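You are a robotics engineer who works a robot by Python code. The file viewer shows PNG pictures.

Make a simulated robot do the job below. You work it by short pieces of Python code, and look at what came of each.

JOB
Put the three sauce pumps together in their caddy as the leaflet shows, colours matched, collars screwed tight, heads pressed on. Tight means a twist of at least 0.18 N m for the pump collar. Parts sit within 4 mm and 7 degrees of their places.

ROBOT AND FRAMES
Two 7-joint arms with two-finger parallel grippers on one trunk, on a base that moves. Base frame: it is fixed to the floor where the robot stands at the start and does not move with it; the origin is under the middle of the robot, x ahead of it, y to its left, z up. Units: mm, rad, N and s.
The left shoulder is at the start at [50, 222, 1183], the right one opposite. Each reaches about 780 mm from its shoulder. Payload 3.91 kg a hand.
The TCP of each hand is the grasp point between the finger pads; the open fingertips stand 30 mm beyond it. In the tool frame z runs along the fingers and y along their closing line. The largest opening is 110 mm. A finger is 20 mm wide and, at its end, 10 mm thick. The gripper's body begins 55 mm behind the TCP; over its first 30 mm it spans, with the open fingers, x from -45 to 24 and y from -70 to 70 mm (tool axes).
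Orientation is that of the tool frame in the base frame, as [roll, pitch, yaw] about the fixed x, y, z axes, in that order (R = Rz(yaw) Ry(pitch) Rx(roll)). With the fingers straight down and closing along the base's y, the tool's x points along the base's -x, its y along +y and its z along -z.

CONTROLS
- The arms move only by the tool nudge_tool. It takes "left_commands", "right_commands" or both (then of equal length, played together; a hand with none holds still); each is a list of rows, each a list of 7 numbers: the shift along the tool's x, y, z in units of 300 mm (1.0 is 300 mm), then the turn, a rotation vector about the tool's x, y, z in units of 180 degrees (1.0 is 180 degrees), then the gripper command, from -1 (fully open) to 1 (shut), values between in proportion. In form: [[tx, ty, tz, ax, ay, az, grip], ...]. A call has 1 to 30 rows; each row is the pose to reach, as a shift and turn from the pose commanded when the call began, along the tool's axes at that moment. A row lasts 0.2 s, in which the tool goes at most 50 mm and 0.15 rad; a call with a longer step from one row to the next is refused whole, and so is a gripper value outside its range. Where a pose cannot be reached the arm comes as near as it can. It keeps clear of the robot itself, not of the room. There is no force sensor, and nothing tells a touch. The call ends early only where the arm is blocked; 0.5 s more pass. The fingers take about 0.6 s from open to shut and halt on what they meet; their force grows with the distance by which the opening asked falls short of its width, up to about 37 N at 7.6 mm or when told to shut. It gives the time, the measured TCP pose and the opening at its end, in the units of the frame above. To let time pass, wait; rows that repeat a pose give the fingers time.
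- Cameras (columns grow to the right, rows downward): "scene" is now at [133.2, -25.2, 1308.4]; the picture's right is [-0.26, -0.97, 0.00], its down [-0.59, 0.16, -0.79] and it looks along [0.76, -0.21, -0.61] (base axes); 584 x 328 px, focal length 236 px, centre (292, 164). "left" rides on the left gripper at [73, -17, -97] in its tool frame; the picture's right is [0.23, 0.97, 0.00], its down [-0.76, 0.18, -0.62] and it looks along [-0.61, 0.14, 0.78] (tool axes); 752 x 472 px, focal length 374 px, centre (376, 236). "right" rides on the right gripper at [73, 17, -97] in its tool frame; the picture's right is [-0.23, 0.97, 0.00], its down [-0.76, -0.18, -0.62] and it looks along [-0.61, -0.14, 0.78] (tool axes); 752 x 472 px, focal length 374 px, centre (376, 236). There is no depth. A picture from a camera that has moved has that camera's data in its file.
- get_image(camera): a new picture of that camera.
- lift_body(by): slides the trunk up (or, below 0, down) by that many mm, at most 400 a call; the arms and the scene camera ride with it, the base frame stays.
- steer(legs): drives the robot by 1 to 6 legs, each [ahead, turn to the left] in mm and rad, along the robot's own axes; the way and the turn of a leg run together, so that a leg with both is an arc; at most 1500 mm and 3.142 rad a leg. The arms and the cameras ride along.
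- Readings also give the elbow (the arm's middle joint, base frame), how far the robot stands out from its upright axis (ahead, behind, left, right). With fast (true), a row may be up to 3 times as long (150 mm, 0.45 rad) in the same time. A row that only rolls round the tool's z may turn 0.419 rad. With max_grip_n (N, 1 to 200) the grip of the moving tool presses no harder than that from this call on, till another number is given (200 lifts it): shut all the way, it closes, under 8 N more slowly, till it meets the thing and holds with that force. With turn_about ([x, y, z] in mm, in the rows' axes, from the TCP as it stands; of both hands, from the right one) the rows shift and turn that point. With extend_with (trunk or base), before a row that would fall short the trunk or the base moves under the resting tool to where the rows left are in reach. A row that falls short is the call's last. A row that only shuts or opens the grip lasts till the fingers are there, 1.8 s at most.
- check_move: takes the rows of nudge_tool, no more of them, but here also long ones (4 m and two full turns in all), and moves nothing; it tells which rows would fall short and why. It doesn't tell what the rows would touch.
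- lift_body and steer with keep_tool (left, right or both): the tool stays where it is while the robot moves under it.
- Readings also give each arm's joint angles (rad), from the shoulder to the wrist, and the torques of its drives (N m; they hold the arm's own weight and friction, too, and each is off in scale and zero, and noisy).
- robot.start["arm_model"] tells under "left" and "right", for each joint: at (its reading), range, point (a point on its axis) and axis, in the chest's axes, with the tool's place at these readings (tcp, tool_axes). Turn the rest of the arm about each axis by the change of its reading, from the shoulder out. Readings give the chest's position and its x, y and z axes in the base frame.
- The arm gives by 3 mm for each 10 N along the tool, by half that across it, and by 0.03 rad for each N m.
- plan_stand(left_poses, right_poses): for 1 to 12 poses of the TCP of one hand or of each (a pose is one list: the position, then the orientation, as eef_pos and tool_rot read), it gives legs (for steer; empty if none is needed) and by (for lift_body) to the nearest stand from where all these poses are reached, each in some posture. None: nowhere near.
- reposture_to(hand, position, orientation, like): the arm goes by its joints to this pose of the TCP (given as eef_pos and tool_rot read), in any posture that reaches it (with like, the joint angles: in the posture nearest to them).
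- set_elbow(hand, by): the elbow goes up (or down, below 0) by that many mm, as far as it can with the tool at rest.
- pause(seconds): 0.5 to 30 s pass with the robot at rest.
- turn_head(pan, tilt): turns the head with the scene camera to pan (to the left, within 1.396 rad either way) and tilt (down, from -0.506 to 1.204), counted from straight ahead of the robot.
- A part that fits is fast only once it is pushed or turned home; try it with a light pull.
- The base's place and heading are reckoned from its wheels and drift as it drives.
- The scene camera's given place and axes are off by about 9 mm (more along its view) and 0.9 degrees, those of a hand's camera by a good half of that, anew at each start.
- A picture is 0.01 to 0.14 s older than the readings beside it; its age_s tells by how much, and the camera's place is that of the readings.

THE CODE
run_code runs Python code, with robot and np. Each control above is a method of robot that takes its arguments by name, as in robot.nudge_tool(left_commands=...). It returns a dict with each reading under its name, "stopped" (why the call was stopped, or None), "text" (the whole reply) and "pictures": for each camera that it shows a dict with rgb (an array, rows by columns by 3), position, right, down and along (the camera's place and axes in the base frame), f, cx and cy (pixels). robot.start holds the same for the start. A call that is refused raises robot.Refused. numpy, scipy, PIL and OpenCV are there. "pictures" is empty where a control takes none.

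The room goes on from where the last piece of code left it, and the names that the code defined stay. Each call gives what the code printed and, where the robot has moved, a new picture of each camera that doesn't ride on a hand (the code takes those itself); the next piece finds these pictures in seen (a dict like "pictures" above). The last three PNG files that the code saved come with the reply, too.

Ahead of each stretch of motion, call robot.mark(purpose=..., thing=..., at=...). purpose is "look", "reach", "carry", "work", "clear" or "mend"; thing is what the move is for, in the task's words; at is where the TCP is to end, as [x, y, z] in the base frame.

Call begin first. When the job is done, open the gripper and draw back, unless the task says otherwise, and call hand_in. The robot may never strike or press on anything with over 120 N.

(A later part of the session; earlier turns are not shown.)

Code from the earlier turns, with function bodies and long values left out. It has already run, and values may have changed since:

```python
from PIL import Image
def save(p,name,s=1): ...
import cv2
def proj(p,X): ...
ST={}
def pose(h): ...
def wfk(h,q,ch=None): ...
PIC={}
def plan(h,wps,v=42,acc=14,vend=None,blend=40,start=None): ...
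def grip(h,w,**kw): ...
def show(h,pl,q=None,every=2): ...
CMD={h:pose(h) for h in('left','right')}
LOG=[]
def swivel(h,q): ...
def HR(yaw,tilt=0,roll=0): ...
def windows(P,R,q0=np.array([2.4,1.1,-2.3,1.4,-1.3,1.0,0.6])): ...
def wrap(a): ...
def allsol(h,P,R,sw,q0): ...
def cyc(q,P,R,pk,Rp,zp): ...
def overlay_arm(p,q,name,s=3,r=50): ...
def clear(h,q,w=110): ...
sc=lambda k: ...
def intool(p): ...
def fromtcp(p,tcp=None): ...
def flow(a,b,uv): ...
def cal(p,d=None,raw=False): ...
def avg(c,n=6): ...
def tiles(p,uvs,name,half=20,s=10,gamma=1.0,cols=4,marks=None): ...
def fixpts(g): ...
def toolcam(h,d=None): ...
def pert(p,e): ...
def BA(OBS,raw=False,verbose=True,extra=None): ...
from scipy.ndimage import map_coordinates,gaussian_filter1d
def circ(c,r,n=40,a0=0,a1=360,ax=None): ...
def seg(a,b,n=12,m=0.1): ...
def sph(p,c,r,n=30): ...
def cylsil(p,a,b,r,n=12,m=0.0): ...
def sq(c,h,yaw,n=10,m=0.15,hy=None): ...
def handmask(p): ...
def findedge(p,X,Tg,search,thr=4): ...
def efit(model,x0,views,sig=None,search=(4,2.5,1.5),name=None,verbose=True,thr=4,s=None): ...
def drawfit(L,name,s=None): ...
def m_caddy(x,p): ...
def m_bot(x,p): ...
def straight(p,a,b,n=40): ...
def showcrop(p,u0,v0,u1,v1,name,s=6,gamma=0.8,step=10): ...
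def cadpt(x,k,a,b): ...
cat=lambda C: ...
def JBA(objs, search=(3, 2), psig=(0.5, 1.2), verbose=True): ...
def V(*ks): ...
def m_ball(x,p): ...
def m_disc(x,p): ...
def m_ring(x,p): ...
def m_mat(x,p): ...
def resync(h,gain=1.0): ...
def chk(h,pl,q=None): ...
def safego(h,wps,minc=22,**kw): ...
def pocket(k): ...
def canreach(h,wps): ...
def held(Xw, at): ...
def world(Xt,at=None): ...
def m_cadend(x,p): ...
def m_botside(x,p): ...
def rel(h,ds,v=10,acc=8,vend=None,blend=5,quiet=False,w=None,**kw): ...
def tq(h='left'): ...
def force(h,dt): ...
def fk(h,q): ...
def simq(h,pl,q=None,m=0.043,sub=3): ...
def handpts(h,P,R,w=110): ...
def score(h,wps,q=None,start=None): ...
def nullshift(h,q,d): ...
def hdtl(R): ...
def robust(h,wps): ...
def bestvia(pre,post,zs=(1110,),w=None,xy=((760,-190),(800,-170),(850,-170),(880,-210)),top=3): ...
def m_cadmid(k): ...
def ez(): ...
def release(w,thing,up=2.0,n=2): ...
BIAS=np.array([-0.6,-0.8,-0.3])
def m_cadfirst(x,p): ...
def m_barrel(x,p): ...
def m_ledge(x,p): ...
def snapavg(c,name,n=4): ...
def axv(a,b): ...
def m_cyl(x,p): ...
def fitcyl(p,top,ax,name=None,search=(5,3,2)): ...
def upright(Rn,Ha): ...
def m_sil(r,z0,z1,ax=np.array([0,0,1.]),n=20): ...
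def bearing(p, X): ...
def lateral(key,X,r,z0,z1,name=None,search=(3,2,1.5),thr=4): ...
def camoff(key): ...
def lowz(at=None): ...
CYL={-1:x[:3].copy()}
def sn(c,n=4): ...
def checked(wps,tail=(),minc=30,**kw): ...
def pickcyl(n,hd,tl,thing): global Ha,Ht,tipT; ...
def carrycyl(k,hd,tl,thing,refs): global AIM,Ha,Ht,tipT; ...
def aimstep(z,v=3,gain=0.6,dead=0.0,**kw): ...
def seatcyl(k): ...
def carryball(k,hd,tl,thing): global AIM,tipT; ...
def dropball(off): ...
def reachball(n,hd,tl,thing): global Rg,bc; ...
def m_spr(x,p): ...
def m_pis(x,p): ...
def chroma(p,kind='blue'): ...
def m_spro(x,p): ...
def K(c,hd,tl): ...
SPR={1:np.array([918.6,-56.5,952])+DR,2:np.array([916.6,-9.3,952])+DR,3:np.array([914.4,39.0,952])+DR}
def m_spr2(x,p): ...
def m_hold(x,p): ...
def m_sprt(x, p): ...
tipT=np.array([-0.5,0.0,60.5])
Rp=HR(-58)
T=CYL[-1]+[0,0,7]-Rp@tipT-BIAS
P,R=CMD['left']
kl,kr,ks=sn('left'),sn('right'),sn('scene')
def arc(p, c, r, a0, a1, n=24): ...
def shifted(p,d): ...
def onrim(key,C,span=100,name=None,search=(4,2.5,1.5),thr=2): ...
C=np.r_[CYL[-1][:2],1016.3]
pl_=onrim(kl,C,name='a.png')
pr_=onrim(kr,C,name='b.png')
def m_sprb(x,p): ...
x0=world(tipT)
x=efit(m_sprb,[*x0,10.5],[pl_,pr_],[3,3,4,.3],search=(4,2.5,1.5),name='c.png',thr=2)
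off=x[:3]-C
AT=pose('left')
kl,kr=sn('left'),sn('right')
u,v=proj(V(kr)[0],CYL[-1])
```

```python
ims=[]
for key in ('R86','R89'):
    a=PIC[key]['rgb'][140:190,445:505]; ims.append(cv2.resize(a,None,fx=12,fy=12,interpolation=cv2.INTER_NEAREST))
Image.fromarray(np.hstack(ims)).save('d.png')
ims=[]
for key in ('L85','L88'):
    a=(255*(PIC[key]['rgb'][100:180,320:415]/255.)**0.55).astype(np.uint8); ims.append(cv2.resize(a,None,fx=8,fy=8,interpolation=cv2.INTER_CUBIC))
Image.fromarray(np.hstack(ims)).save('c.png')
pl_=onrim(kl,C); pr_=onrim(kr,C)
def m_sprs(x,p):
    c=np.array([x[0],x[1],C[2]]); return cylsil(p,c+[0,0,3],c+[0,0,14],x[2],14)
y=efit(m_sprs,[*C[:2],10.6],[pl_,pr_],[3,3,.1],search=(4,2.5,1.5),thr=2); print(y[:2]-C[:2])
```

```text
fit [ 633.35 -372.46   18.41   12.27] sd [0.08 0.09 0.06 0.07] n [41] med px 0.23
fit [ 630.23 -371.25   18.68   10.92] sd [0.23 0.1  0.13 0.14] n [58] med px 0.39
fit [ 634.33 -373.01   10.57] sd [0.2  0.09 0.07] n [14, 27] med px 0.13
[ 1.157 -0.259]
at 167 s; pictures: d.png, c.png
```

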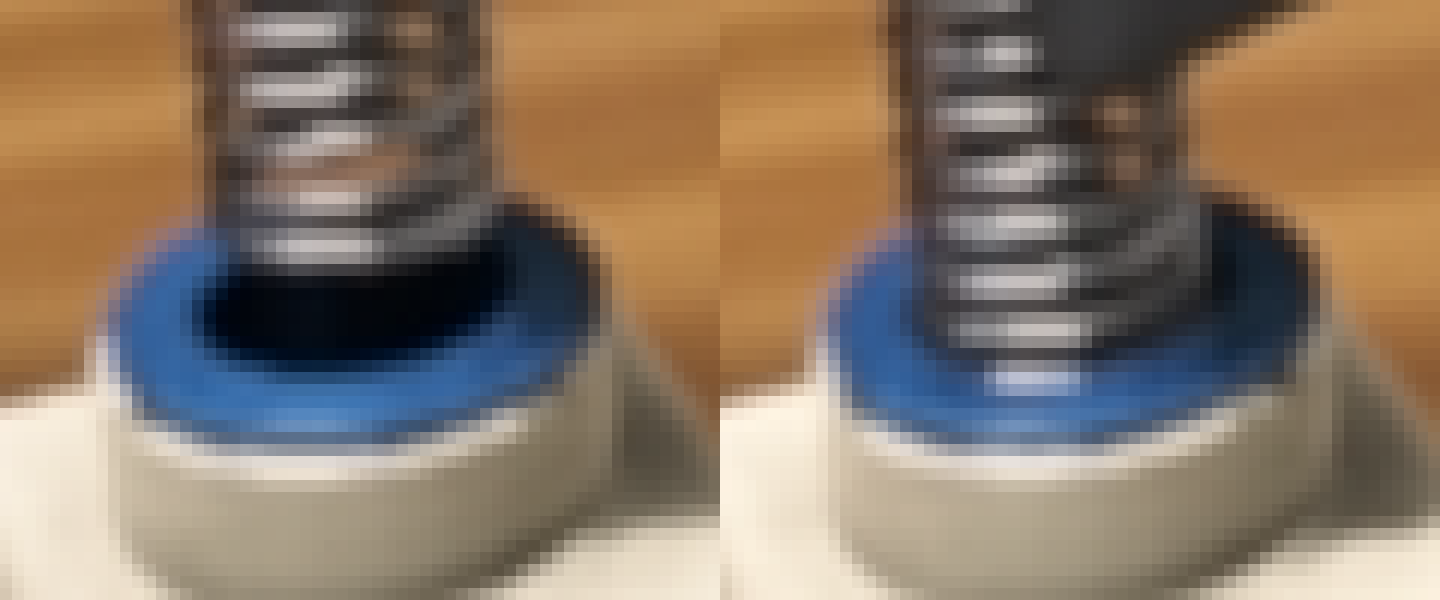

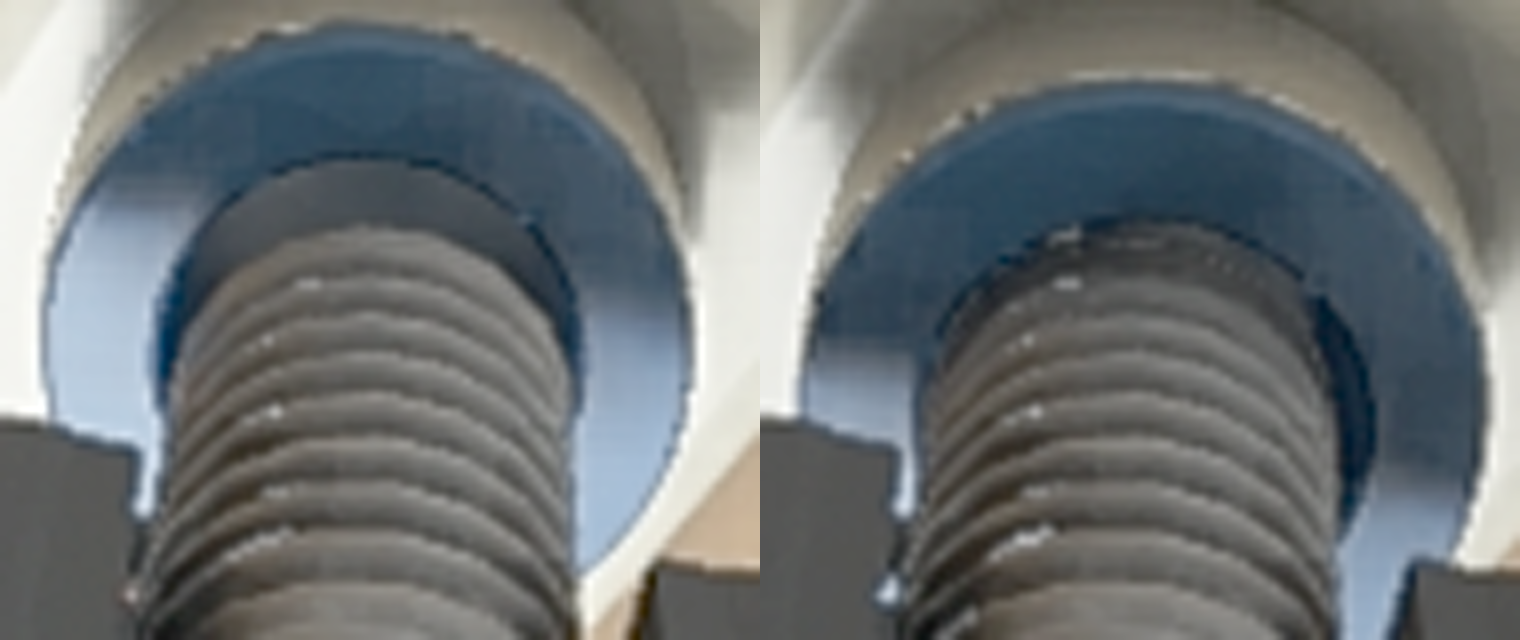

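```python
rel('left',[[-0.6,-0.4,-23.0]],v=12,acc=6,vend=3); print('finger',lowz(),'ez',ez())
kl=sn('left'); showcrop(PIC[kl],290,100,450,280,'c.png',s=5,gamma=0.7)
assert ez()<2
release(32,'spring',up=0,n=2)
kl,kr=sn('left'),sn('right'); print(kl,kr); showcrop(PIC[kl],290,100,450,280,'d.png',s=5,gamma=0.5); save(PIC[kr],'right.png',1.5)
```

```text
left t 167.6 at [ 634.  -373.1 1048.9] err [ 1.  -1.1 -0.5] rot [-3.1 -2.6  6.3] w 21.1 elbow [654.8, -115.4, 1370.9] q [-0.869, 2.393, 0.504, 1.651, -1.052, 1.054, 0.721] stopped None
finger 1018.8515776908954 ez -0.4890549114350051
L91 R92
at 168 s; pictures: scene, c.png, d.png, right.png
```

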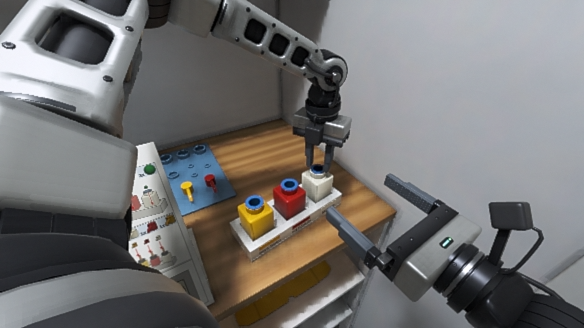

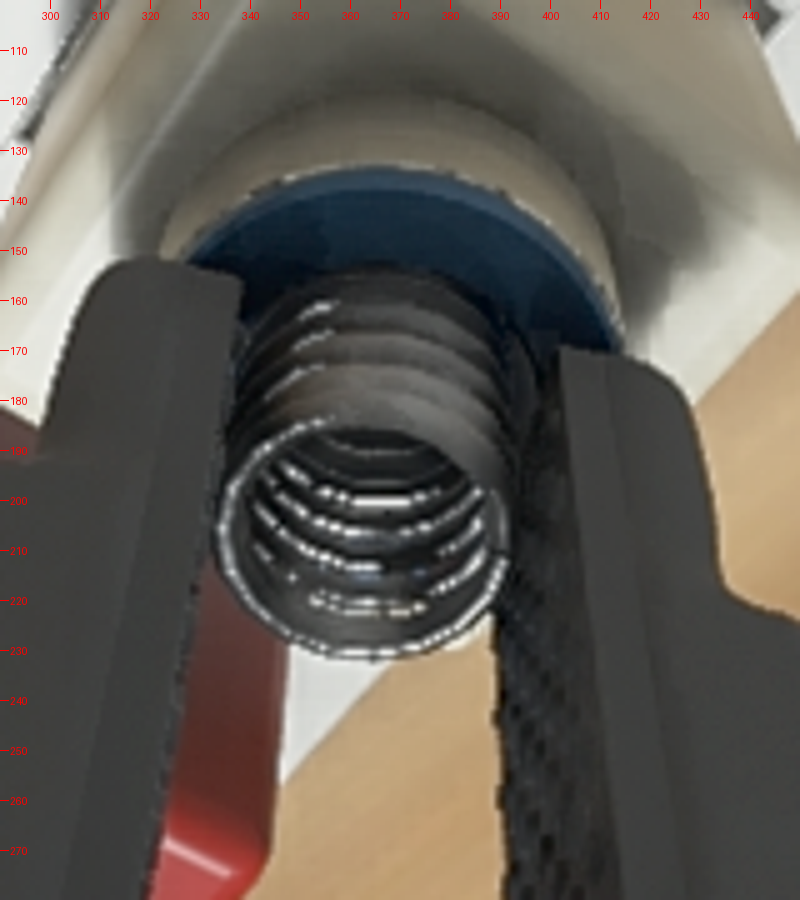

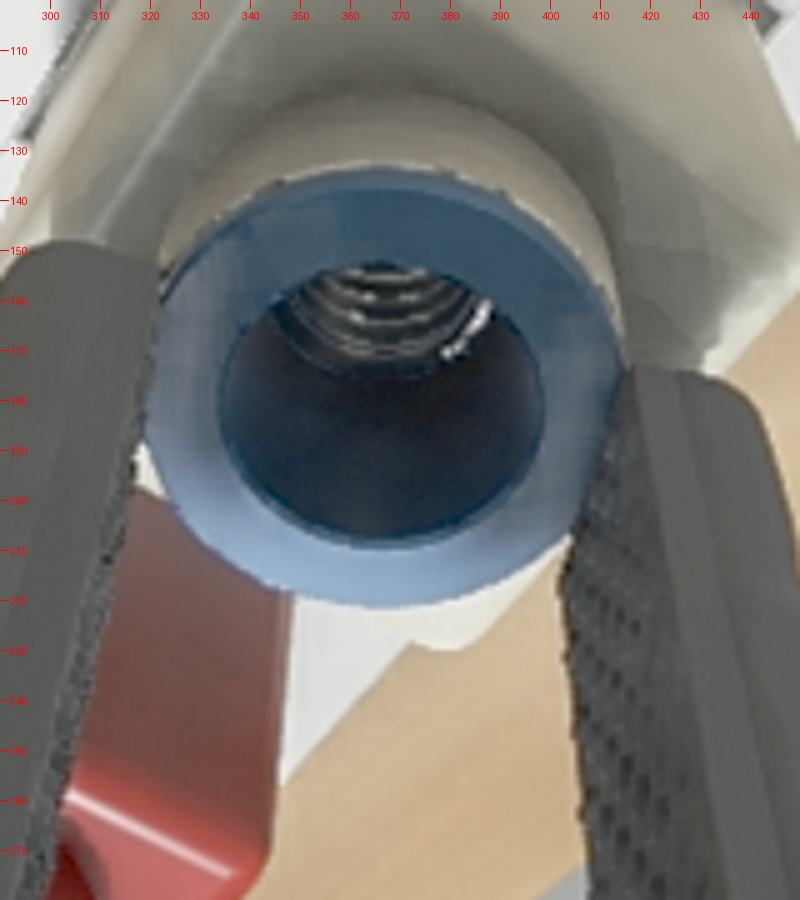

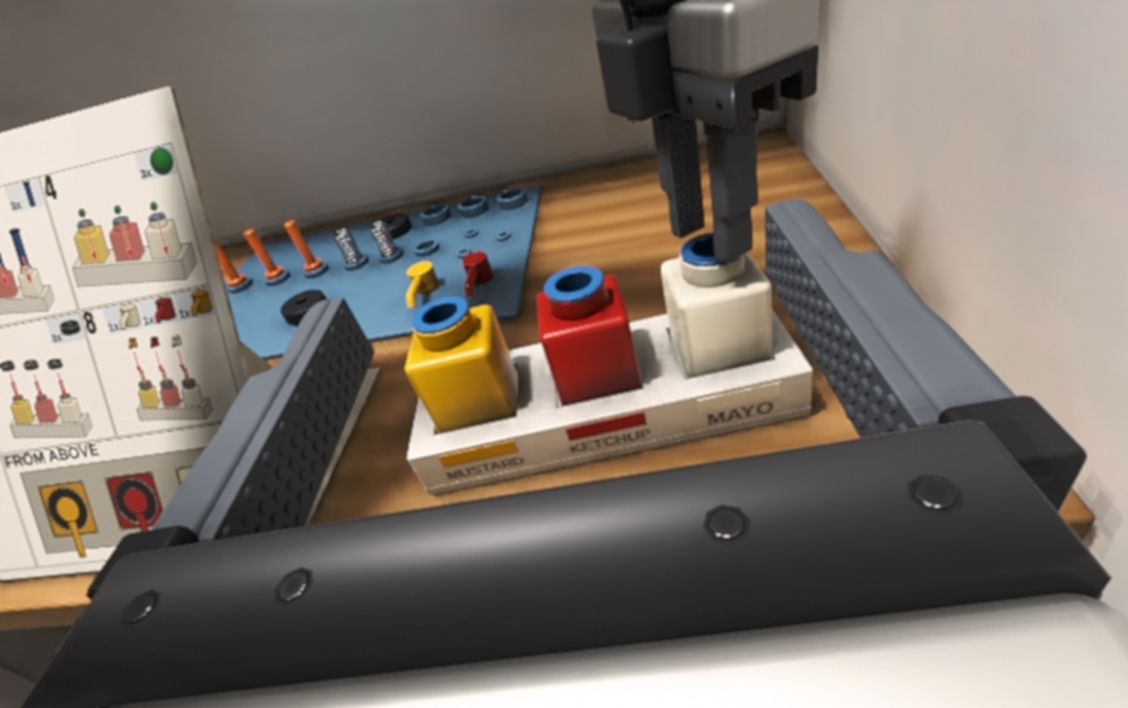

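```python
def rimfit(key,C):
    x=efit(lambda x,p:[circ([x[0],x[1],x[2]],12.0,40),arc(p,[x[0],x[1],x[2]],18.25,110,250,24)],C,V(key),[3,3,1.0],search=(4,2.5,1.5),thr=2); return x
def sprdepth(key,C):
    p=V(key)[0]; x=rimfit(key,C); d=(x-p['position'])[:2]; d/=np.linalg.norm(d)
    zs=np.arange(0,45,0.5); uv=proj(p,np.array([[x[0]+d[0]*10.3,x[1]+d[1]*10.3,x[2]-z] for z in zs]))
    g=p['rgb'].astype(float); prof=[map_coordinates(g[...,c],[uv[:,1],uv[:,0]],order=1) for c in (0,2)]
    print(' '.join('%g:%d'%(z,a) for z,a in zip(zs[::2],prof[0][::2]))); return x
x=sprdepth(kl,C)
SPR[2]=np.array([917.0,-8.0,952]); SPR[3]=np.array([914.8,39.8,952])
P,R=CMD['left']; Rg=HR(0,0); G=SPR[2]+[0,0,16]-BIAS
wps=[(P+[5,5,35],R,33,20),([810,-170,1100],HR(-24,0),34,70),(G+[-6,-10,65],Rg,34,30),(G+[0,0,28],Rg,34)]
print(robust('left',wps+[(G,Rg)])); show('left',plan('left',wps+[(G,Rg)]))
```

```text
fit [ 633.57 -373.97 1016.96] sd [0.13 0.13 0.28] n [58] med px 0.56
0:5 1:6 2:5 3:5 4:5 5:5 6:5 7:4 8:4 9:5 10:5 11:5 12:5 13:5 14:4 15:4 16:3 17:2 18:2 19:2 20:2 21:2 22:2 23:2 24:2 25:2 26:2 27:3 28:14 29:8 30:21 31:7 32:4 33:5 34:10 35:28 36:5 37:3 38:7 39:14 40:9 41:5 42:3 43:12 44:41
(-42, 124, 0.1, 17, 0.24, array([ 0.398,  1.799, -1.111,  1.143, -1.026,  1.061,  0.496]))
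0 [ 634. -371. 1059.] 0.1 139 226 [ 655. -112. 1375.] [-0.85  2.39  0.51  1.65 -1.04  1.08  0.7 ]
2 [ 660. -342. 1086.] 0.1 139 197 [ 664.  -74. 1382.] [-0.71  2.29  0.45  1.69 -1.05  1.16  0.72]
4 [ 712. -282. 1091.] 0.1 124 146 [ 681.   -7. 1365.] [-0.49  2.09  0.27  1.73 -1.15  1.25  0.77]
6 [ 765. -221. 1096.] 0.1 100 124 [ 687.   53. 1332.] [-0.15  1.9   0.01  1.7  -1.26  1.39  0.79]
8 [ 815. -160. 1091.] 0.1 102 139 [ 678.   89. 1330.] [ 0.24  1.9  -0.44  1.61 -1.25  1.38  0.74]
10 [ 858.  -97. 1068.] 0.1 113 163 [ 668.  105. 1339.] [ 0.36  1.96 -0.75  1.49 -1.16  1.26  0.66]
12 [ 900.  -34. 1041.] 0.1 107 197 [ 670.  109. 1329.] [ 0.4   1.94 -0.96  1.3  -1.07  1.19  0.58]
14 [917.  -8. 994.] 0.1 87 229 [ 679.  104. 1303.] [ 0.41  1.85 -1.08  1.17 -1.03  1.11  0.5 ]
16 [918.  -7. 968.] 0.1 75 240 [ 684.  100. 1290.] [ 0.4   1.8  -1.11  1.14 -1.03  1.06  0.5 ]
at 168 s; pictures: none, as the robot has not moved
```

```python
import dis
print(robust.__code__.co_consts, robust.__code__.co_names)
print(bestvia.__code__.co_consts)
def tryvias(pre,post,w=None,hds=(-30,),zs=(1070,1100),xys=((760,-230),(800,-260),(810,-170),(850,-230),(880,-210),(860,-280),(900,-250)),bl=70):
    out=[]
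    for xy in xys:
        for z in zs:
            for hd in hds:
                v=([*xy,z],HR(hd,0),w,bl); r=robust('left',pre+[v]+post); out.append((r[0],r[1],xy,z,hd,r[3],r[5].round(2)))
    for o in sorted(out,key=lambda o:-o[0])[:6]: print(o)
tryvias([wps[0]],wps[2:]+[(G,Rg)],34)
```

```text
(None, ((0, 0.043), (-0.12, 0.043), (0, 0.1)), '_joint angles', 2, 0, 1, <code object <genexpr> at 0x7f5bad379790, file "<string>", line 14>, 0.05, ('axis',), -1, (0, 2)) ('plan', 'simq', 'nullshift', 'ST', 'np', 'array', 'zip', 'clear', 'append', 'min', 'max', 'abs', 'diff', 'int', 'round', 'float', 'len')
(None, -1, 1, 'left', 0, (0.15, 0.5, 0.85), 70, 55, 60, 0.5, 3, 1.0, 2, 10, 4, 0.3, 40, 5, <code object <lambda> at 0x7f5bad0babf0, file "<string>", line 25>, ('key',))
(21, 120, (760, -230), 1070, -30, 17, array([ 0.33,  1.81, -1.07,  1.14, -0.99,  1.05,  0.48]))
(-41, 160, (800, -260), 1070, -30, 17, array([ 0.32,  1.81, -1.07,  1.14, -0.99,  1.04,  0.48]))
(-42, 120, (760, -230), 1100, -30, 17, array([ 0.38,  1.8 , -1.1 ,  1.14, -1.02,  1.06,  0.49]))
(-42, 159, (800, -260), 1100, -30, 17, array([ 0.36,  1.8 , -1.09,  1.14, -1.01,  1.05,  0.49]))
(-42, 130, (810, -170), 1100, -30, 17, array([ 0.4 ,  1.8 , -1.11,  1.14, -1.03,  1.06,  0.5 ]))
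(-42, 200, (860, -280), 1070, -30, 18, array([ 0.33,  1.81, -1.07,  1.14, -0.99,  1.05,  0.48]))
at 168 s; pictures: none, as the robot has not moved
```

```python
def sweep(wps,ds=(0.1,0.05,0,-0.03,-0.06,-0.09,-0.12),ms=(0.043,0.1)):
    pl=plan('left',wps); q0=np.array(ST['left_joint angles'])
    for m in ms:
        for d in ds:
            q=nullshift('left',q0,d); qs=simq('left',pl,q,m); cl=np.array([clear('left',x,p[2])[:2] for x,p in zip(qs,pl)])
            print(m,d,'start elbow',wfk('left',q)[2][3].round(),'q2 %.2f'%q[1],'clear',cl.min(0),'min q2 %.2f'%min(x[1] for x in qs),'end',qs[-1].round(2),wfk('left',qs[-1])[2][3].round())
sweep([wps[0],([760,-230,1068],HR(-30,0),34,70)]+wps[2:]+[(G,Rg)])
print(LOG[-3:] if isinstance(LOG,list) else type(LOG))
```

```text
0.043 0.1 start elbow [ 648. -120. 1381.] q2 2.43 clear [ 83 121] min q2 1.82 end [ 0.25  1.82 -1.03  1.14 -0.95  1.03  0.47] [ 685.   92. 1298.]
0.043 0.05 start elbow [ 651. -118. 1376.] q2 2.41 clear [ 81 121] min q2 1.81 end [ 0.29  1.81 -1.05  1.14 -0.97  1.04  0.48] [ 685.   94. 1296.]
0.043 0 start elbow [ 655. -116. 1372.] q2 2.39 clear [ 79 121] min q2 1.81 end [ 0.33  1.81 -1.07  1.14 -0.99  1.04  0.48] [ 685.   96. 1294.]
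0.043 -0.03 start elbow [ 657. -115. 1369.] q2 2.38 clear [ 78 121] min q2 1.80 end [ 0.35  1.8  -1.08  1.14 -1.    1.05  0.49] [ 684.   98. 1292.]
0.043 -0.06 start elbow [ 658. -114. 1367.] q2 2.37 clear [ 71 121] min q2 1.76 end [ 0.38  1.8  -1.1   1.14 -1.02  1.06  0.49] [ 684.   99. 1291.]
0.043 -0.09 start elbow [ 660. -112. 1364.] q2 2.36 clear [ 53 121] min q2 1.69 end [ 0.42  1.8  -1.12  1.14 -1.03  1.06  0.5 ] [ 684.  100. 1289.]
0.043 -0.12 start elbow [ 662. -111. 1361.] q2 2.35 clear [ 23 121] min q2 1.57 end [ 0.25  1.82 -1.03  1.14 -0.95  1.03  0.47] [ 685.   92. 1298.]
0.1 0.1 start elbow [ 648. -120. 1381.] q2 2.43 clear [ 83 121] min q2 1.82 end [ 0.25  1.82 -1.03  1.14 -0.95  1.03  0.47] [ 685.   92. 1298.]
0.1 0.05 start elbow [ 651. -118. 1376.] q2 2.41 clear [ 81 121] min q2 1.81 end [ 0.29  1.81 -1.05  1.14 -0.97  1.04  0.48] [ 685.   94. 1296.]
0.1 0 start elbow [ 655. -116. 1372.] q2 2.39 clear [ 79 121] min q2 1.81 end [ 0.33  1.81 -1.07  1.14 -0.99  1.04  0.48] [ 685.   96. 1294.]
0.1 -0.03 start elbow [ 657. -115. 1369.] q2 2.38 clear [ 78 121] min q2 1.80 end [ 0.35  1.8  -1.08  1.14 -1.    1.05  0.49] [ 684.   98. 1292.]
0.1 -0.06 start elbow [ 658. -114. 1367.] q2 2.37 clear [ 71 121] min q2 1.76 end [ 0.38  1.8  -1.1   1.14 -1.02  1.06  0.49] [ 684.   99. 1291.]
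0.1 -0.09 start elbow [ 660. -112. 1364.] q2 2.36 clear [ 53 121] min q2 1.69 end [ 0.42  1.8  -1.12  1.14 -1.03  1.06  0.5 ] [ 684.  100. 1289.]
0.1 -0.12 start elbow [ 662. -111. 1361.] q2 2.35 clear [ 23 121] min q2 1.57 end [ 0.25  1.82 -1.03  1.14 -0.95  1.03  0.47] [ 685.   92. 1298.]
[('left', (array([ 633.644, -371.561, 1072.389]), array([[ 0.53 , -0.848,  0.   ],
       [-0.848, -0.53 , -0.   ],
       [ 0.   ,  0.   , -1.   ]])), (array([ 634.2, -372. , 1072.7]), array([[ 0.535, -0.845,  0.004],
       [-0.845, -0.535, -0.002],
       [ 0.004, -0.003, -1.   ]])), [-0.82, 2.386, 0.518, 1.649, -1.033, 1.112, 0.71], [10.57, 4.07, 4.37, -2.79, -0.13, -0.11, -0.03]), ('left', (array([ 633.044, -371.961, 1049.389]), array([[ 0.53 , -0.848,  0.   ],
       [-0.848, -0.53 , -0.   ],
       [ 0.   ,  0.   , -1.   ]])), (array([ 634. , -373.1, 1048.9]), array([[ 0.535, -0.845,  0.003],
       [-0.845, -0.535, -0.003],
       [ 0.004, -0.001, -1.   ]])), [-0.869, 2.393, 0.504, 1.651, -1.052, 1.054, 0.721], [11.26, 4.25, 4.54, -2.53, -0.15, -0.12, 0.06]), ('left', (array([ 633.044, -371.961, 1049.389]), array([[ 0.53 , -0.848,  0.   ],
       [-0.848, -0.53 , -0.   ],
       [ 0.   ,  0.   , -1.   ]])), (array([ 634. , -373.2, 1048.9]), array([[ 0.535, -0.845,  0.005],
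       [-0.845, -0.535, -0.003],
       [ 0.005, -0.003, -1.   ]])), [-0.869, 2.393, 0.504, 1.651, -1.052, 1.054, 0.721], [11.39, 4.0, 4.64, -2.62, -0.1, -0.02, 0.02])]
at 168 s; pictures: none, as the robot has not moved
```

```python
import itertools,time
def rob2(wps,ds=(0,-0.15)):
    pl=plan('left',wps); q0=np.array(ST['left_joint angles']); c=[];qe=None
    for d in ds:
        qs=simq('left',pl,nullshift('left',q0,d),0.043,2); cl=np.array([clear('left',x,p[2])[:2] for x,p in zip(qs,pl)]); c.append(cl.min(0))
        if qe is None: qe=qs[-1]; er=max(np.linalg.norm(wfk('left',x)[0]-p[0]) for x,p in zip(qs,pl))
    c=np.min(c,0); return int(c[0]),int(c[1]),round(er,1),len(pl),qe
t0=time.time(); out=[]
for xy,z,hd,tl in itertools.product(((720,-220),(760,-230),(800,-170),(850,-230)),(1065,),(-58,-30,0),(-15,0,15,28)):
    r=rob2([wps[0],([*xy,z],HR(hd,tl),34,70)]+wps[2:]+[(G,Rg)]); out.append((r[0],r[1],r[2],r[3],xy,z,hd,tl,r[4].round(2),wfk('left',r[4])[2][3].round()))
for o in sorted(out,key=lambda o:-o[0])[:10]: print(o)
print(time.time()-t0)
```

```text
(75, 141, np.float64(0.1), 20, (850, -230), 1065, 0, 28, array([ 0.3 ,  1.81, -1.06,  1.14, -0.98,  1.04,  0.48]), array([ 685.,   95., 1295.]))
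(74, 107, np.float64(0.1), 17, (760, -230), 1065, -30, 15, array([ 0.35,  1.81, -1.08,  1.14, -1.  ,  1.05,  0.49]), array([ 684.,   97., 1292.]))
(73, 89, np.float64(0.1), 21, (760, -230), 1065, 0, 15, array([ 0.32,  1.81, -1.07,  1.14, -0.99,  1.04,  0.48]), array([ 685.,   96., 1294.]))
(72, 62, np.float64(0.1), 21, (720, -220), 1065, 0, 15, array([ 0.34,  1.81, -1.08,  1.14, -1.  ,  1.05,  0.49]), array([ 684.,   97., 1293.]))
(71, 86, np.float64(0.1), 21, (760, -230), 1065, 0, 28, array([ 0.32,  1.81, -1.07,  1.14, -0.99,  1.04,  0.48]), array([ 685.,   96., 1294.]))
(69, 85, np.float64(0.1), 19, (800, -170), 1065, 0, 15, array([ 0.37,  1.8 , -1.09,  1.14, -1.01,  1.05,  0.49]), array([ 684.,   98., 1291.]))
(65, 70, np.float64(0.1), 21, (720, -220), 1065, 0, 0, array([ 0.33,  1.81, -1.07,  1.14, -0.99,  1.05,  0.49]), array([ 684.,   97., 1293.]))
(65, 79, np.float64(0.1), 19, (800, -170), 1065, 0, 28, array([ 0.37,  1.8 , -1.09,  1.14, -1.01,  1.05,  0.49]), array([ 684.,   98., 1292.]))
(64, 148, np.float64(0.1), 20, (850, -230), 1065, 0, 15, array([ 0.3 ,  1.81, -1.06,  1.14, -0.98,  1.04,  0.48]), array([ 685.,   95., 1295.]))
(63, 59, np.float64(0.1), 21, (720, -220), 1065, 0, 28, array([ 0.33,  1.81, -1.07,  1.14, -0.99,  1.04,  0.48]), array([ 685.,   96., 1293.]))
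1.0257675647735596
at 168 s; pictures: none, as the robot has not moved
```

```python
def pickspr(n,via,hd=0):
    global Rg,AT
    P,R=CMD['left']; Rg=HR(hd,0); G=SPR[n]+[0,0,16]-BIAS
    robot.mark(purpose='reach',thing='spring',at=G.tolist())
    checked([(P+[5,5,35],R,33,20),via,(G+[-6,-10,65],Rg,34,30),(G+[0,0,28],Rg,34)],[(G,Rg)])
    k=sn('left'); xs=efit(m_sprt,[*SPR[n],10.3],[chroma(V(k)[0])],[3,3,.1,.5],search=(5,3,2),thr=2)
    assert np.hypot(*(xs[:2]-SPR[n][:2]))<3
    c=np.r_[(xs[:2]+SPR[n][:2])/2,952]; G=c+[0,0,16]-BIAS
    safego('left',[(G+[0,0,12],Rg,34),(G,Rg,34)],v=14,acc=10,vend=4,blend=6)
    k=sn('left'); xs=efit(m_sprt,[*c,10.3],[chroma(V(k)[0])],[3,3,.1,.5],search=(5,3,2),thr=2); h=held(xs[:3],pose('left')); print('in hand',h)
    assert abs(h[0])<2.5 and abs(h[1])<2
    grip('left',0,max_grip_n=12); k=sn('left'); AT=pose('left'); save(PIC[k],'left.png',1.5); print(k)
pickspr(2,([760,-230,1068],HR(-30,15),34,70))
P,R=CMD['left']
for hd in (-40,-58):
    T=CYL[0]+[0,0,68]
    wps=[(P+[0,0,42],R,None,18),([810,-160,1112],HR(-22,0),None,70),(T+[12,8,22],HR(hd),None,20),(T,HR(hd)),(T-[0,0,36],HR(hd))]
    print(hd,robust('left',wps))
```

```text
(59, 106, 0.1, 17, 0.24, array([ 0.344,  1.806, -1.08 ,  1.143, -0.999,  1.048,  0.487]))
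every row is in reach
rows 16 clear arm/hand [ 86 106] ik err 0.1 q end [ 0.35  1.86 -1.05  1.17 -1.    1.1   0.49] elbow [ 679.  101. 1308.]
left t 172.0 at [917.7  -6.2 996.1] err [ 0.1  1.  -0.2] rot [-2.6 -3.   8. ] w 33.1 elbow [679.6, 102.4, 1308.3] q [0.356, 1.868, -1.065, 1.178, -0.984, 1.086, 0.494] stopped None
   clear now (93, 227) chest z 1240.4
fit [915.63  -7.37 952.    10.22] sd [0.07 0.03 0.1  0.03] n [70] med px 0.11
rows 4 clear arm/hand [ 79 230] ik err 0.1 q end [ 0.34  1.81 -1.08  1.15 -1.    1.04  0.49] elbow [ 684.   97. 1294.]
left t 173.2 at [916.7  -6.1 966.9] err [-0.2  0.8 -1.4] rot [-2.6 -5.   8. ] w 33.1 elbow [683.1, 98.2, 1294.1] q [0.344, 1.817, -1.094, 1.157, -0.986, 1.031, 0.49] stopped None
   clear now (81, 239) chest z 1240.4
fit [916.48  -7.32 952.     9.99] sd [0.08 0.03 0.1  0.03] n [70] med px 0.18
in hand [-0.309  1.178 14.903]
left t 174.3 at [916.7  -6.  966.7] err [-0.2  0.9 -1.6] rot [-2.6 -5.   8. ] w 21.3 elbow [683.1, 98.2, 1294.1] q [0.344, 1.817, -1.094, 1.157, -0.986, 1.031, 0.49] stopped None
L95
-40 (79, 87, 0.1, 16, 0.16, array([-0.59 ,  2.238,  0.281,  2.001, -1.183,  1.005,  1.149]))
-58 (79, 97, 0.1, 16, 0.17, array([-0.602,  2.213,  0.308,  2.001, -1.205,  1.03 ,  0.846]))
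at 174 s; pictures: scene, left.png
```

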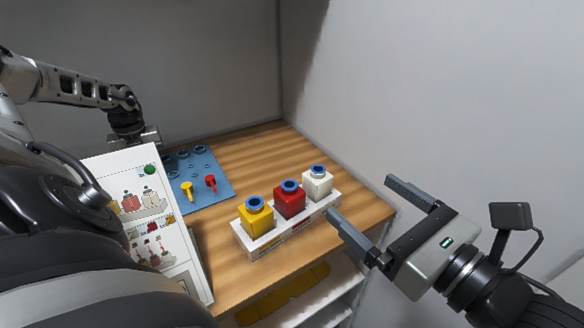

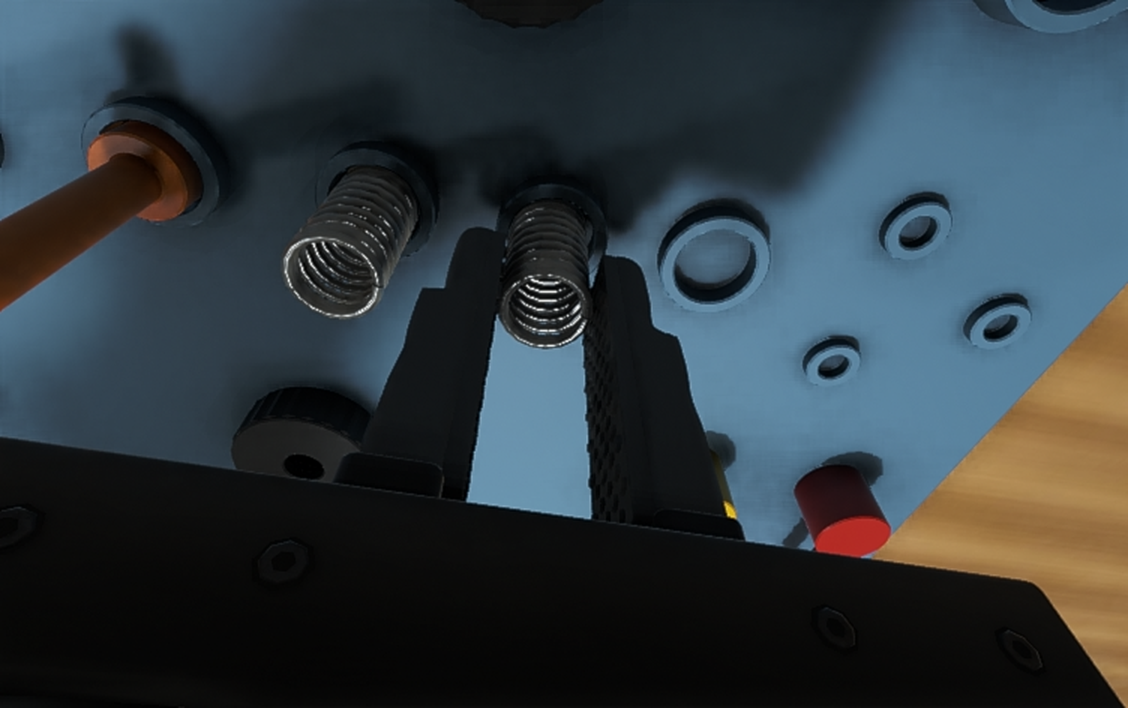

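```python
def carryspr(k,via,hd=-58):
    global C,off,kl,kr,Rp
    tipT=np.array([-0.3,0.0,59.5]); Rp=HR(hd); C=np.r_[CYL[k][:2],1016.3]; T=C+[0,0,6]-Rp@tipT-[0,-0.7,-0.5]; P,R=CMD['left']
    robot.mark(purpose='carry',thing='spring',at=(T-[0,0,33]).tolist())
    checked([(P+[0,0,42],R,None,18),via,(T+[3,2,26],Rp,None,14),(T,Rp)],[(T-[0,0,38],Rp)],v=38,acc=10,vend=3)
    kl,kr=sn('left'),sn('right'); print(kl,kr)
    pl_=onrim(kl,C); pr_=onrim(kr,C); x0=world(tipT); print('expected',x0-C)
    x=efit(m_sprb,[*x0,10.55],[pl_,pr_],[3,3,4,.2],search=(4,2.5,1.5),name='c.png',thr=2); off=x[:3]-C; print('tip-rim',off)
carryspr(0,([810,-160,1112],HR(-22,0),None,70))
```

```text
(78, 96, 0.1, 17, 0.16, array([-0.612,  2.215,  0.304,  2.002, -1.212,  1.018,  0.849]))
every row is in reach
rows 18 clear arm/hand [82 96] ik err 0.1 q end [-0.51  2.21  0.32  2.   -1.14  1.12  0.82] elbow [ 667.  -30. 1390.]
left t 178.3 at [ 618.2 -288.6 1081.1] err [ 0.3 -0.2 -1.2] rot [-1.7 -2.9  1.3] w 21.2 elbow [666.0, -30.8, 1387.6] q [-0.513, 2.208, 0.321, 2.002, -1.154, 1.115, 0.827] stopped None
   clear now (141, 143) chest z 1240.6
L96 R97
fit [ 617.22 -287.25   18.31   12.23] sd [0.07 0.08 0.06 0.06] n [43] med px 0.24
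fit [ 616.73 -288.31   18.84   11.26] sd [0.27 0.11 0.16 0.14] n [60] med px 0.34
expected [0.481 0.389 5.299]
fit [ 618.67 -289.85 1022.03   10.7 ] sd [0.05 0.05 0.13 0.04] n [40, 52] med px 0.23
tip-rim [ 0.932 -1.015  5.731]
at 178 s; pictures: scene, c.png
```

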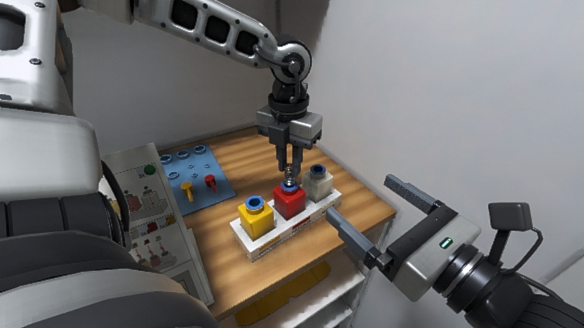

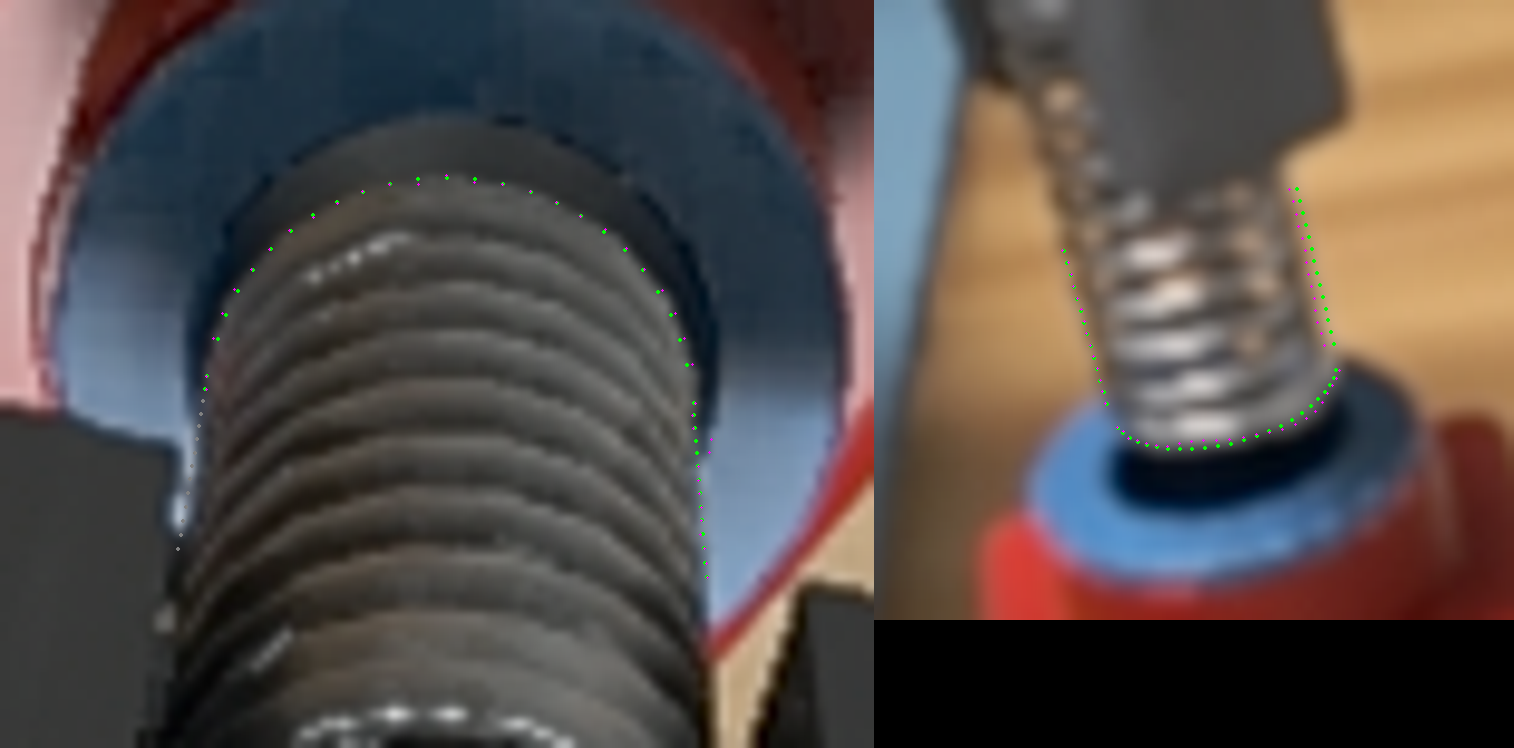

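```python
def dipspr(d,dz):
    global kl,kr
    AT=pose('left'); k0=kl
    rel('left',[[d[0],d[1],-dz*0.25],[d[0],d[1],-dz]],v=4,acc=4,vend=3,blend=1)
    kl,kr=sn('left'),sn('right'); print(kl,kr,'moved',pose('left')[0]-AT[0])
    ims=[cv2.resize((255*(PIC[key]['rgb'][100:240,320:415]/255.)**0.55).astype(np.uint8),None,fx=6,fy=6,interpolation=cv2.INTER_CUBIC) for key in (k0,kl)]
    u,v=proj(V(kr)[0],C).astype(int); ims.append(cv2.resize(PIC[kr]['rgb'][v-60:v+24,u-28:u+28],None,fx=10,fy=10,interpolation=cv2.INTER_CUBIC))
    Image.fromarray(np.hstack(ims)).save('c.png')
dipspr([-0.75,0.7],11)
```

```text
left t 179.6 at [ 618. -287. 1068.] err [ 0.9  0.7 -3.3] rot [-1.7 -2.9  1.3] w 21.2 elbow [670.0, -33.1, 1385.6] q [-0.539, 2.208, 0.311, 2.009, -1.175, 1.084, 0.838] stopped None
L98 R99 moved [ -0.2   1.6 -13.1]
at 180 s; pictures: scene, c.png
```

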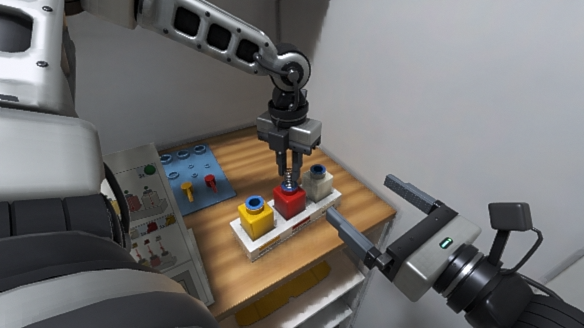

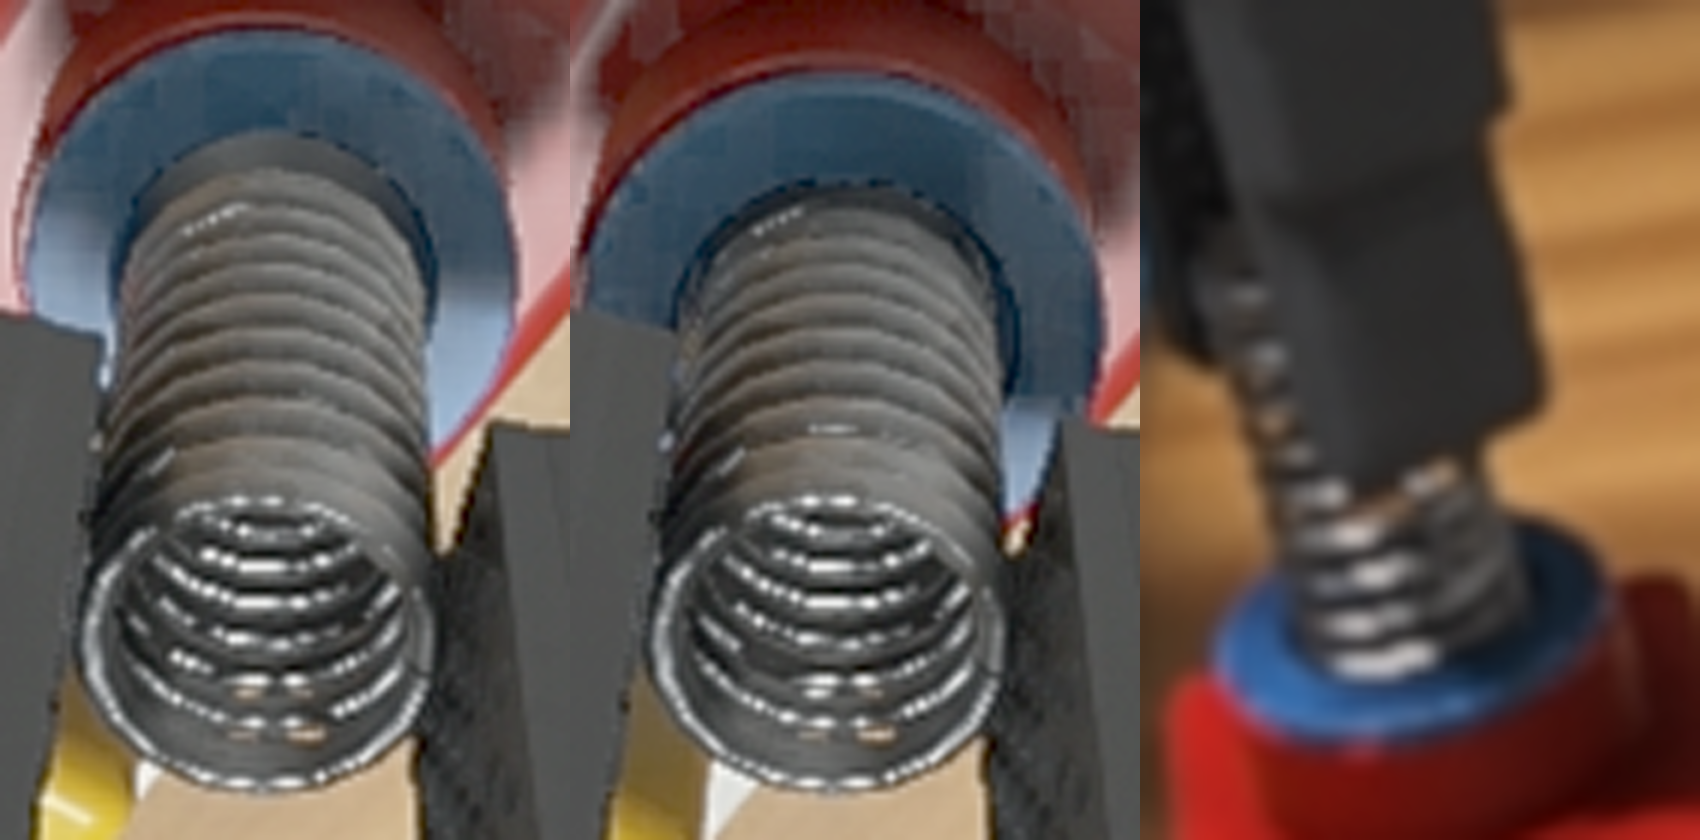

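```python
def dropspr(d=(-0.3,-0.3)):
    global kl
    rel('left',[[d[0],d[1],1049.9-CMD['left'][0][2]]],v=12,acc=6,vend=3); print('finger',lowz(),'ez',ez()); assert ez()<2.2
    release(32,'spring',up=0,n=2)
    kl=sn('left'); print(kl); showcrop(PIC[kl],290,100,450,280,'d.png',s=5,gamma=0.5); return sprdepth(kl,C)
x=dropspr()
P,R=CMD['left']
def findvia(pre,post,w=None,xys=((720,-200),(760,-230),(800,-170),(850,-230)),zs=(1068,),hds=(-45,-25,0),tls=(0,15,28),top=6):
    out=[]
    for xy,z,hd,tl in itertools.product(xys,zs,hds,tls):
        v=([*xy,z],HR(hd,tl),w,70); r=rob2(pre+[v]+post); out.append((min(r[0],r[1],75)-1.5*r[3]-tl*0.1-20*r[2],r[0],r[1],float(r[2]),r[3],xy,z,hd,tl,r[4].round(2),wfk('left',r[4])[2][3].round(),v))
    out.sort(key=lambda o:-o[0])
    for o in out[:top]: print(o[1:-1])
    return out[0][-1]
Rg=HR(3,0); G=SPR[3]+[0,0,16]-BIAS
via=findvia([(P+[5,5,35],R,33,20)],[(G+[-6,-10,65],Rg,34,30),(G+[0,0,28],Rg,34),(G,Rg)],34)
```

```text
left t 180.8 at [ 617.8 -289.3 1048.1] err [ 1.  -1.3 -1.8] rot [-1.2 -3.8  3.3] w 21.2 elbow [670.8, -41.2, 1379.3] q [-0.597, 2.215, 0.302, 2.011, -1.211, 1.023, 0.857] stopped None
finger 1018.0250683675986 ez -1.800000000000182
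L100
fit [ 615.8  -287.52 1014.84] sd [0.13 0.14 0.28] n [59] med px 0.4
0:5 1:6 2:6 3:5 4:6 5:6 6:6 7:6 8:6 9:5 10:5 11:4 12:4 13:4 14:3 15:2 16:2 17:2 18:2 19:2 20:2 21:2 22:1 23:0 24:1 25:2 26:2 27:4 28:9 29:24 30:27 31:24 32:12 33:4 34:8 35:23 36:15 37:4 38:3 39:12 40:37 41:40 42:11 43:6 44:19
(78, 83, 0.1, 19, (800, -170), 1068, 0, 0, array([ 0.46,  1.86, -1.31,  1.14, -0.88,  1.  ,  0.4 ]), array([ 676.,  111., 1303.]))
(69, 86, 0.1, 16, (720, -200), 1068, -45, 0, array([ 0.46,  1.86, -1.31,  1.14, -0.89,  1.  ,  0.4 ]), array([ 676.,  111., 1303.]))
(71, 109, 0.1, 18, (760, -230), 1068, -25, 0, array([ 0.44,  1.87, -1.3 ,  1.14, -0.87,  0.99,  0.39]), array([ 676.,  110., 1305.]))
(72, 95, 0.1, 18, (760, -230), 1068, -25, 15, array([ 0.48,  1.86, -1.32,  1.14, -0.9 ,  1.  ,  0.4 ]), array([ 676.,  112., 1303.]))
(83, 93, 0.1, 21, (760, -230), 1068, 0, 0, array([ 0.45,  1.87, -1.3 ,  1.14, -0.88,  1.  ,  0.4 ]), array([ 676.,  110., 1304.]))
(73, 117, 0.1, 18, (850, -230), 1068, -25, 28, array([ 0.46,  1.86, -1.31,  1.14, -0.89,  1.  ,  0.4 ]), array([ 676.,  111., 1303.]))
at 182 s; pictures: scene, d.png
```

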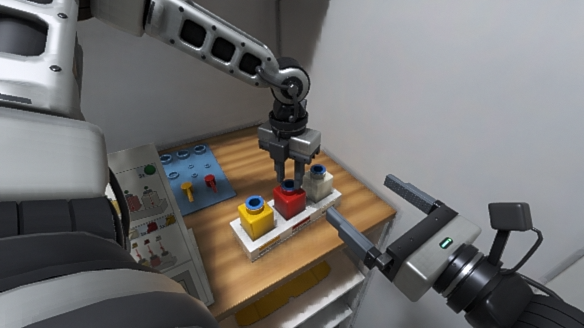

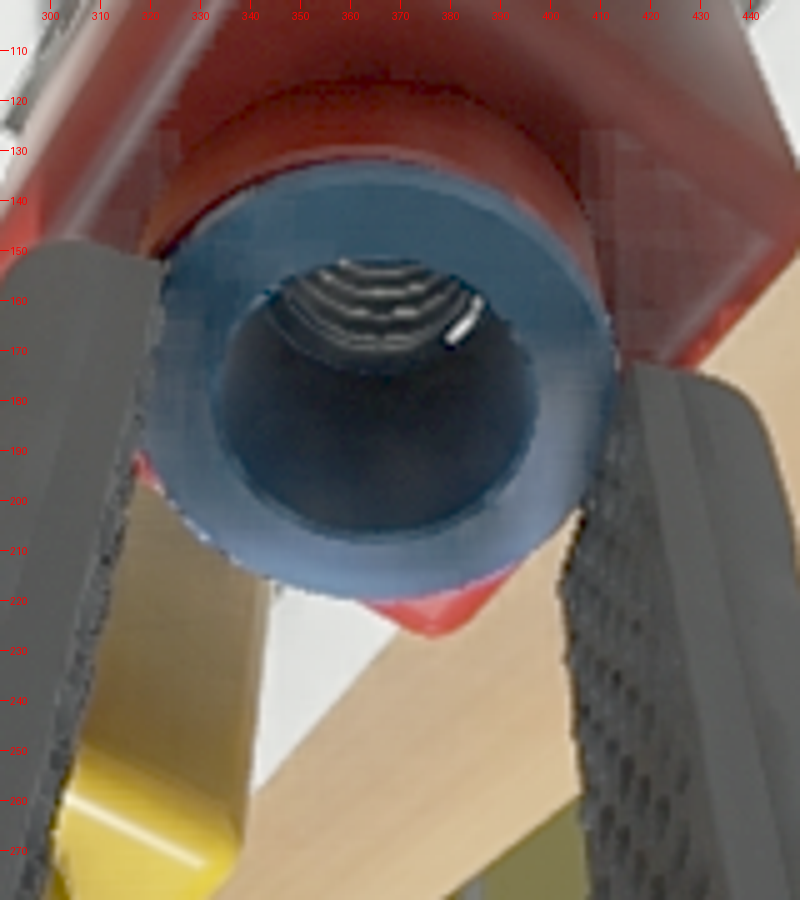

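```python
pickspr(3,([790,-180,1068],HR(-8,0),34,70),hd=3)
P,R=CMD['left']
for hd in (-40,-58):
  for v in ([810,-140,1112],[800,-170,1112],[780,-190,1112]):
    T=CYL[1]+[0,0,68]
    wps=[(P+[0,0,42],R,None,18),(v,HR(-22,0),None,70),(T+[3,2,26],HR(hd),None,14),(T,HR(hd)),(T-[0,0,36],HR(hd))]
    print(hd,v,robust('left',wps))
```

```text
(84, 87, 0.1, 19, 0.15, array([ 0.448,  1.865, -1.304,  1.141, -0.877,  0.996,  0.397]))
every row is in reach
rows 18 clear arm/hand [101  87] ik err 0.1 q end [ 0.45  1.92 -1.26  1.17 -0.89  1.05  0.41] elbow [ 670.  115. 1319.]
left t 185.7 at [914.2  39.9 995.7] err [-1.2 -0.7 -0.6] rot [ 0.9 -5.  -0.4] w 33.3 elbow [668.3, 114.3, 1321.2] q [0.438, 1.929, -1.262, 1.185, -0.881, 1.031, 0.41] stopped None
   clear now (103, 227) chest z 1240.6
fit [913.63  39.59 952.    10.23] sd [0.07 0.03 0.1  0.03] n [70] med px 0.14
rows 4 clear arm/hand [ 89 231] ik err 0.1 q end [ 0.44  1.87 -1.3   1.15 -0.87  0.99  0.4 ] elbow [ 676.  110. 1305.]
left t 186.9 at [914.8  40.4 968.3] err [-0.  -0.1  0. ] rot [ 0.9 -5.  -0.4] w 33.3 elbow [674.8, 110.1, 1304.5] q [0.431, 1.873, -1.297, 1.157, -0.874, 0.981, 0.403] stopped None
   clear now (90, 239) chest z 1240.6
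fit [913.74  40.48 952.    10.15] sd [0.08 0.03 0.1  0.03] n [70] med px 0.22
in hand [-1.139 -0.128 16.295]
left t 188.1 at [913.5  41.  969.4] err [-1.3  0.5  1.1] rot [ 1.8 -2.9  5.6] w 21.3 elbow [674.8, 110.1, 1304.5] q [0.429, 1.874, -1.295, 1.159, -0.873, 0.981, 0.412] stopped None
L103
-40 [810, -140, 1112] (68, 30, 0.1, 17, 0.13, array([-0.138,  2.133, -0.149,  2.307, -1.31 ,  0.991,  1.193]))
-40 [800, -170, 1112] (66, 38, 0.1, 17, 0.14, array([-0.127,  2.095, -0.139,  2.307, -1.332,  1.03 ,  1.205]))
-40 [780, -190, 1112] (64, 45, 0.1, 17, 0.16, array([-0.125,  2.087, -0.138,  2.307, -1.336,  1.037,  1.207]))
-58 [810, -140, 1112] (64, 41, 0.1, 17, 0.13, array([-0.119,  2.063, -0.132,  2.307, -1.349,  1.062,  0.9  ]))
-58 [800, -170, 1112] (59, 47, 0.1, 17, 0.14, array([-0.11 ,  2.032, -0.124,  2.307, -1.366,  1.093,  0.907]))
-58 [780, -190, 1112] (59, 50, 0.1, 18, 0.15, array([-0.109,  2.027, -0.123,  2.307, -1.369,  1.098,  0.909]))
at 188 s; pictures: scene, left.png
```

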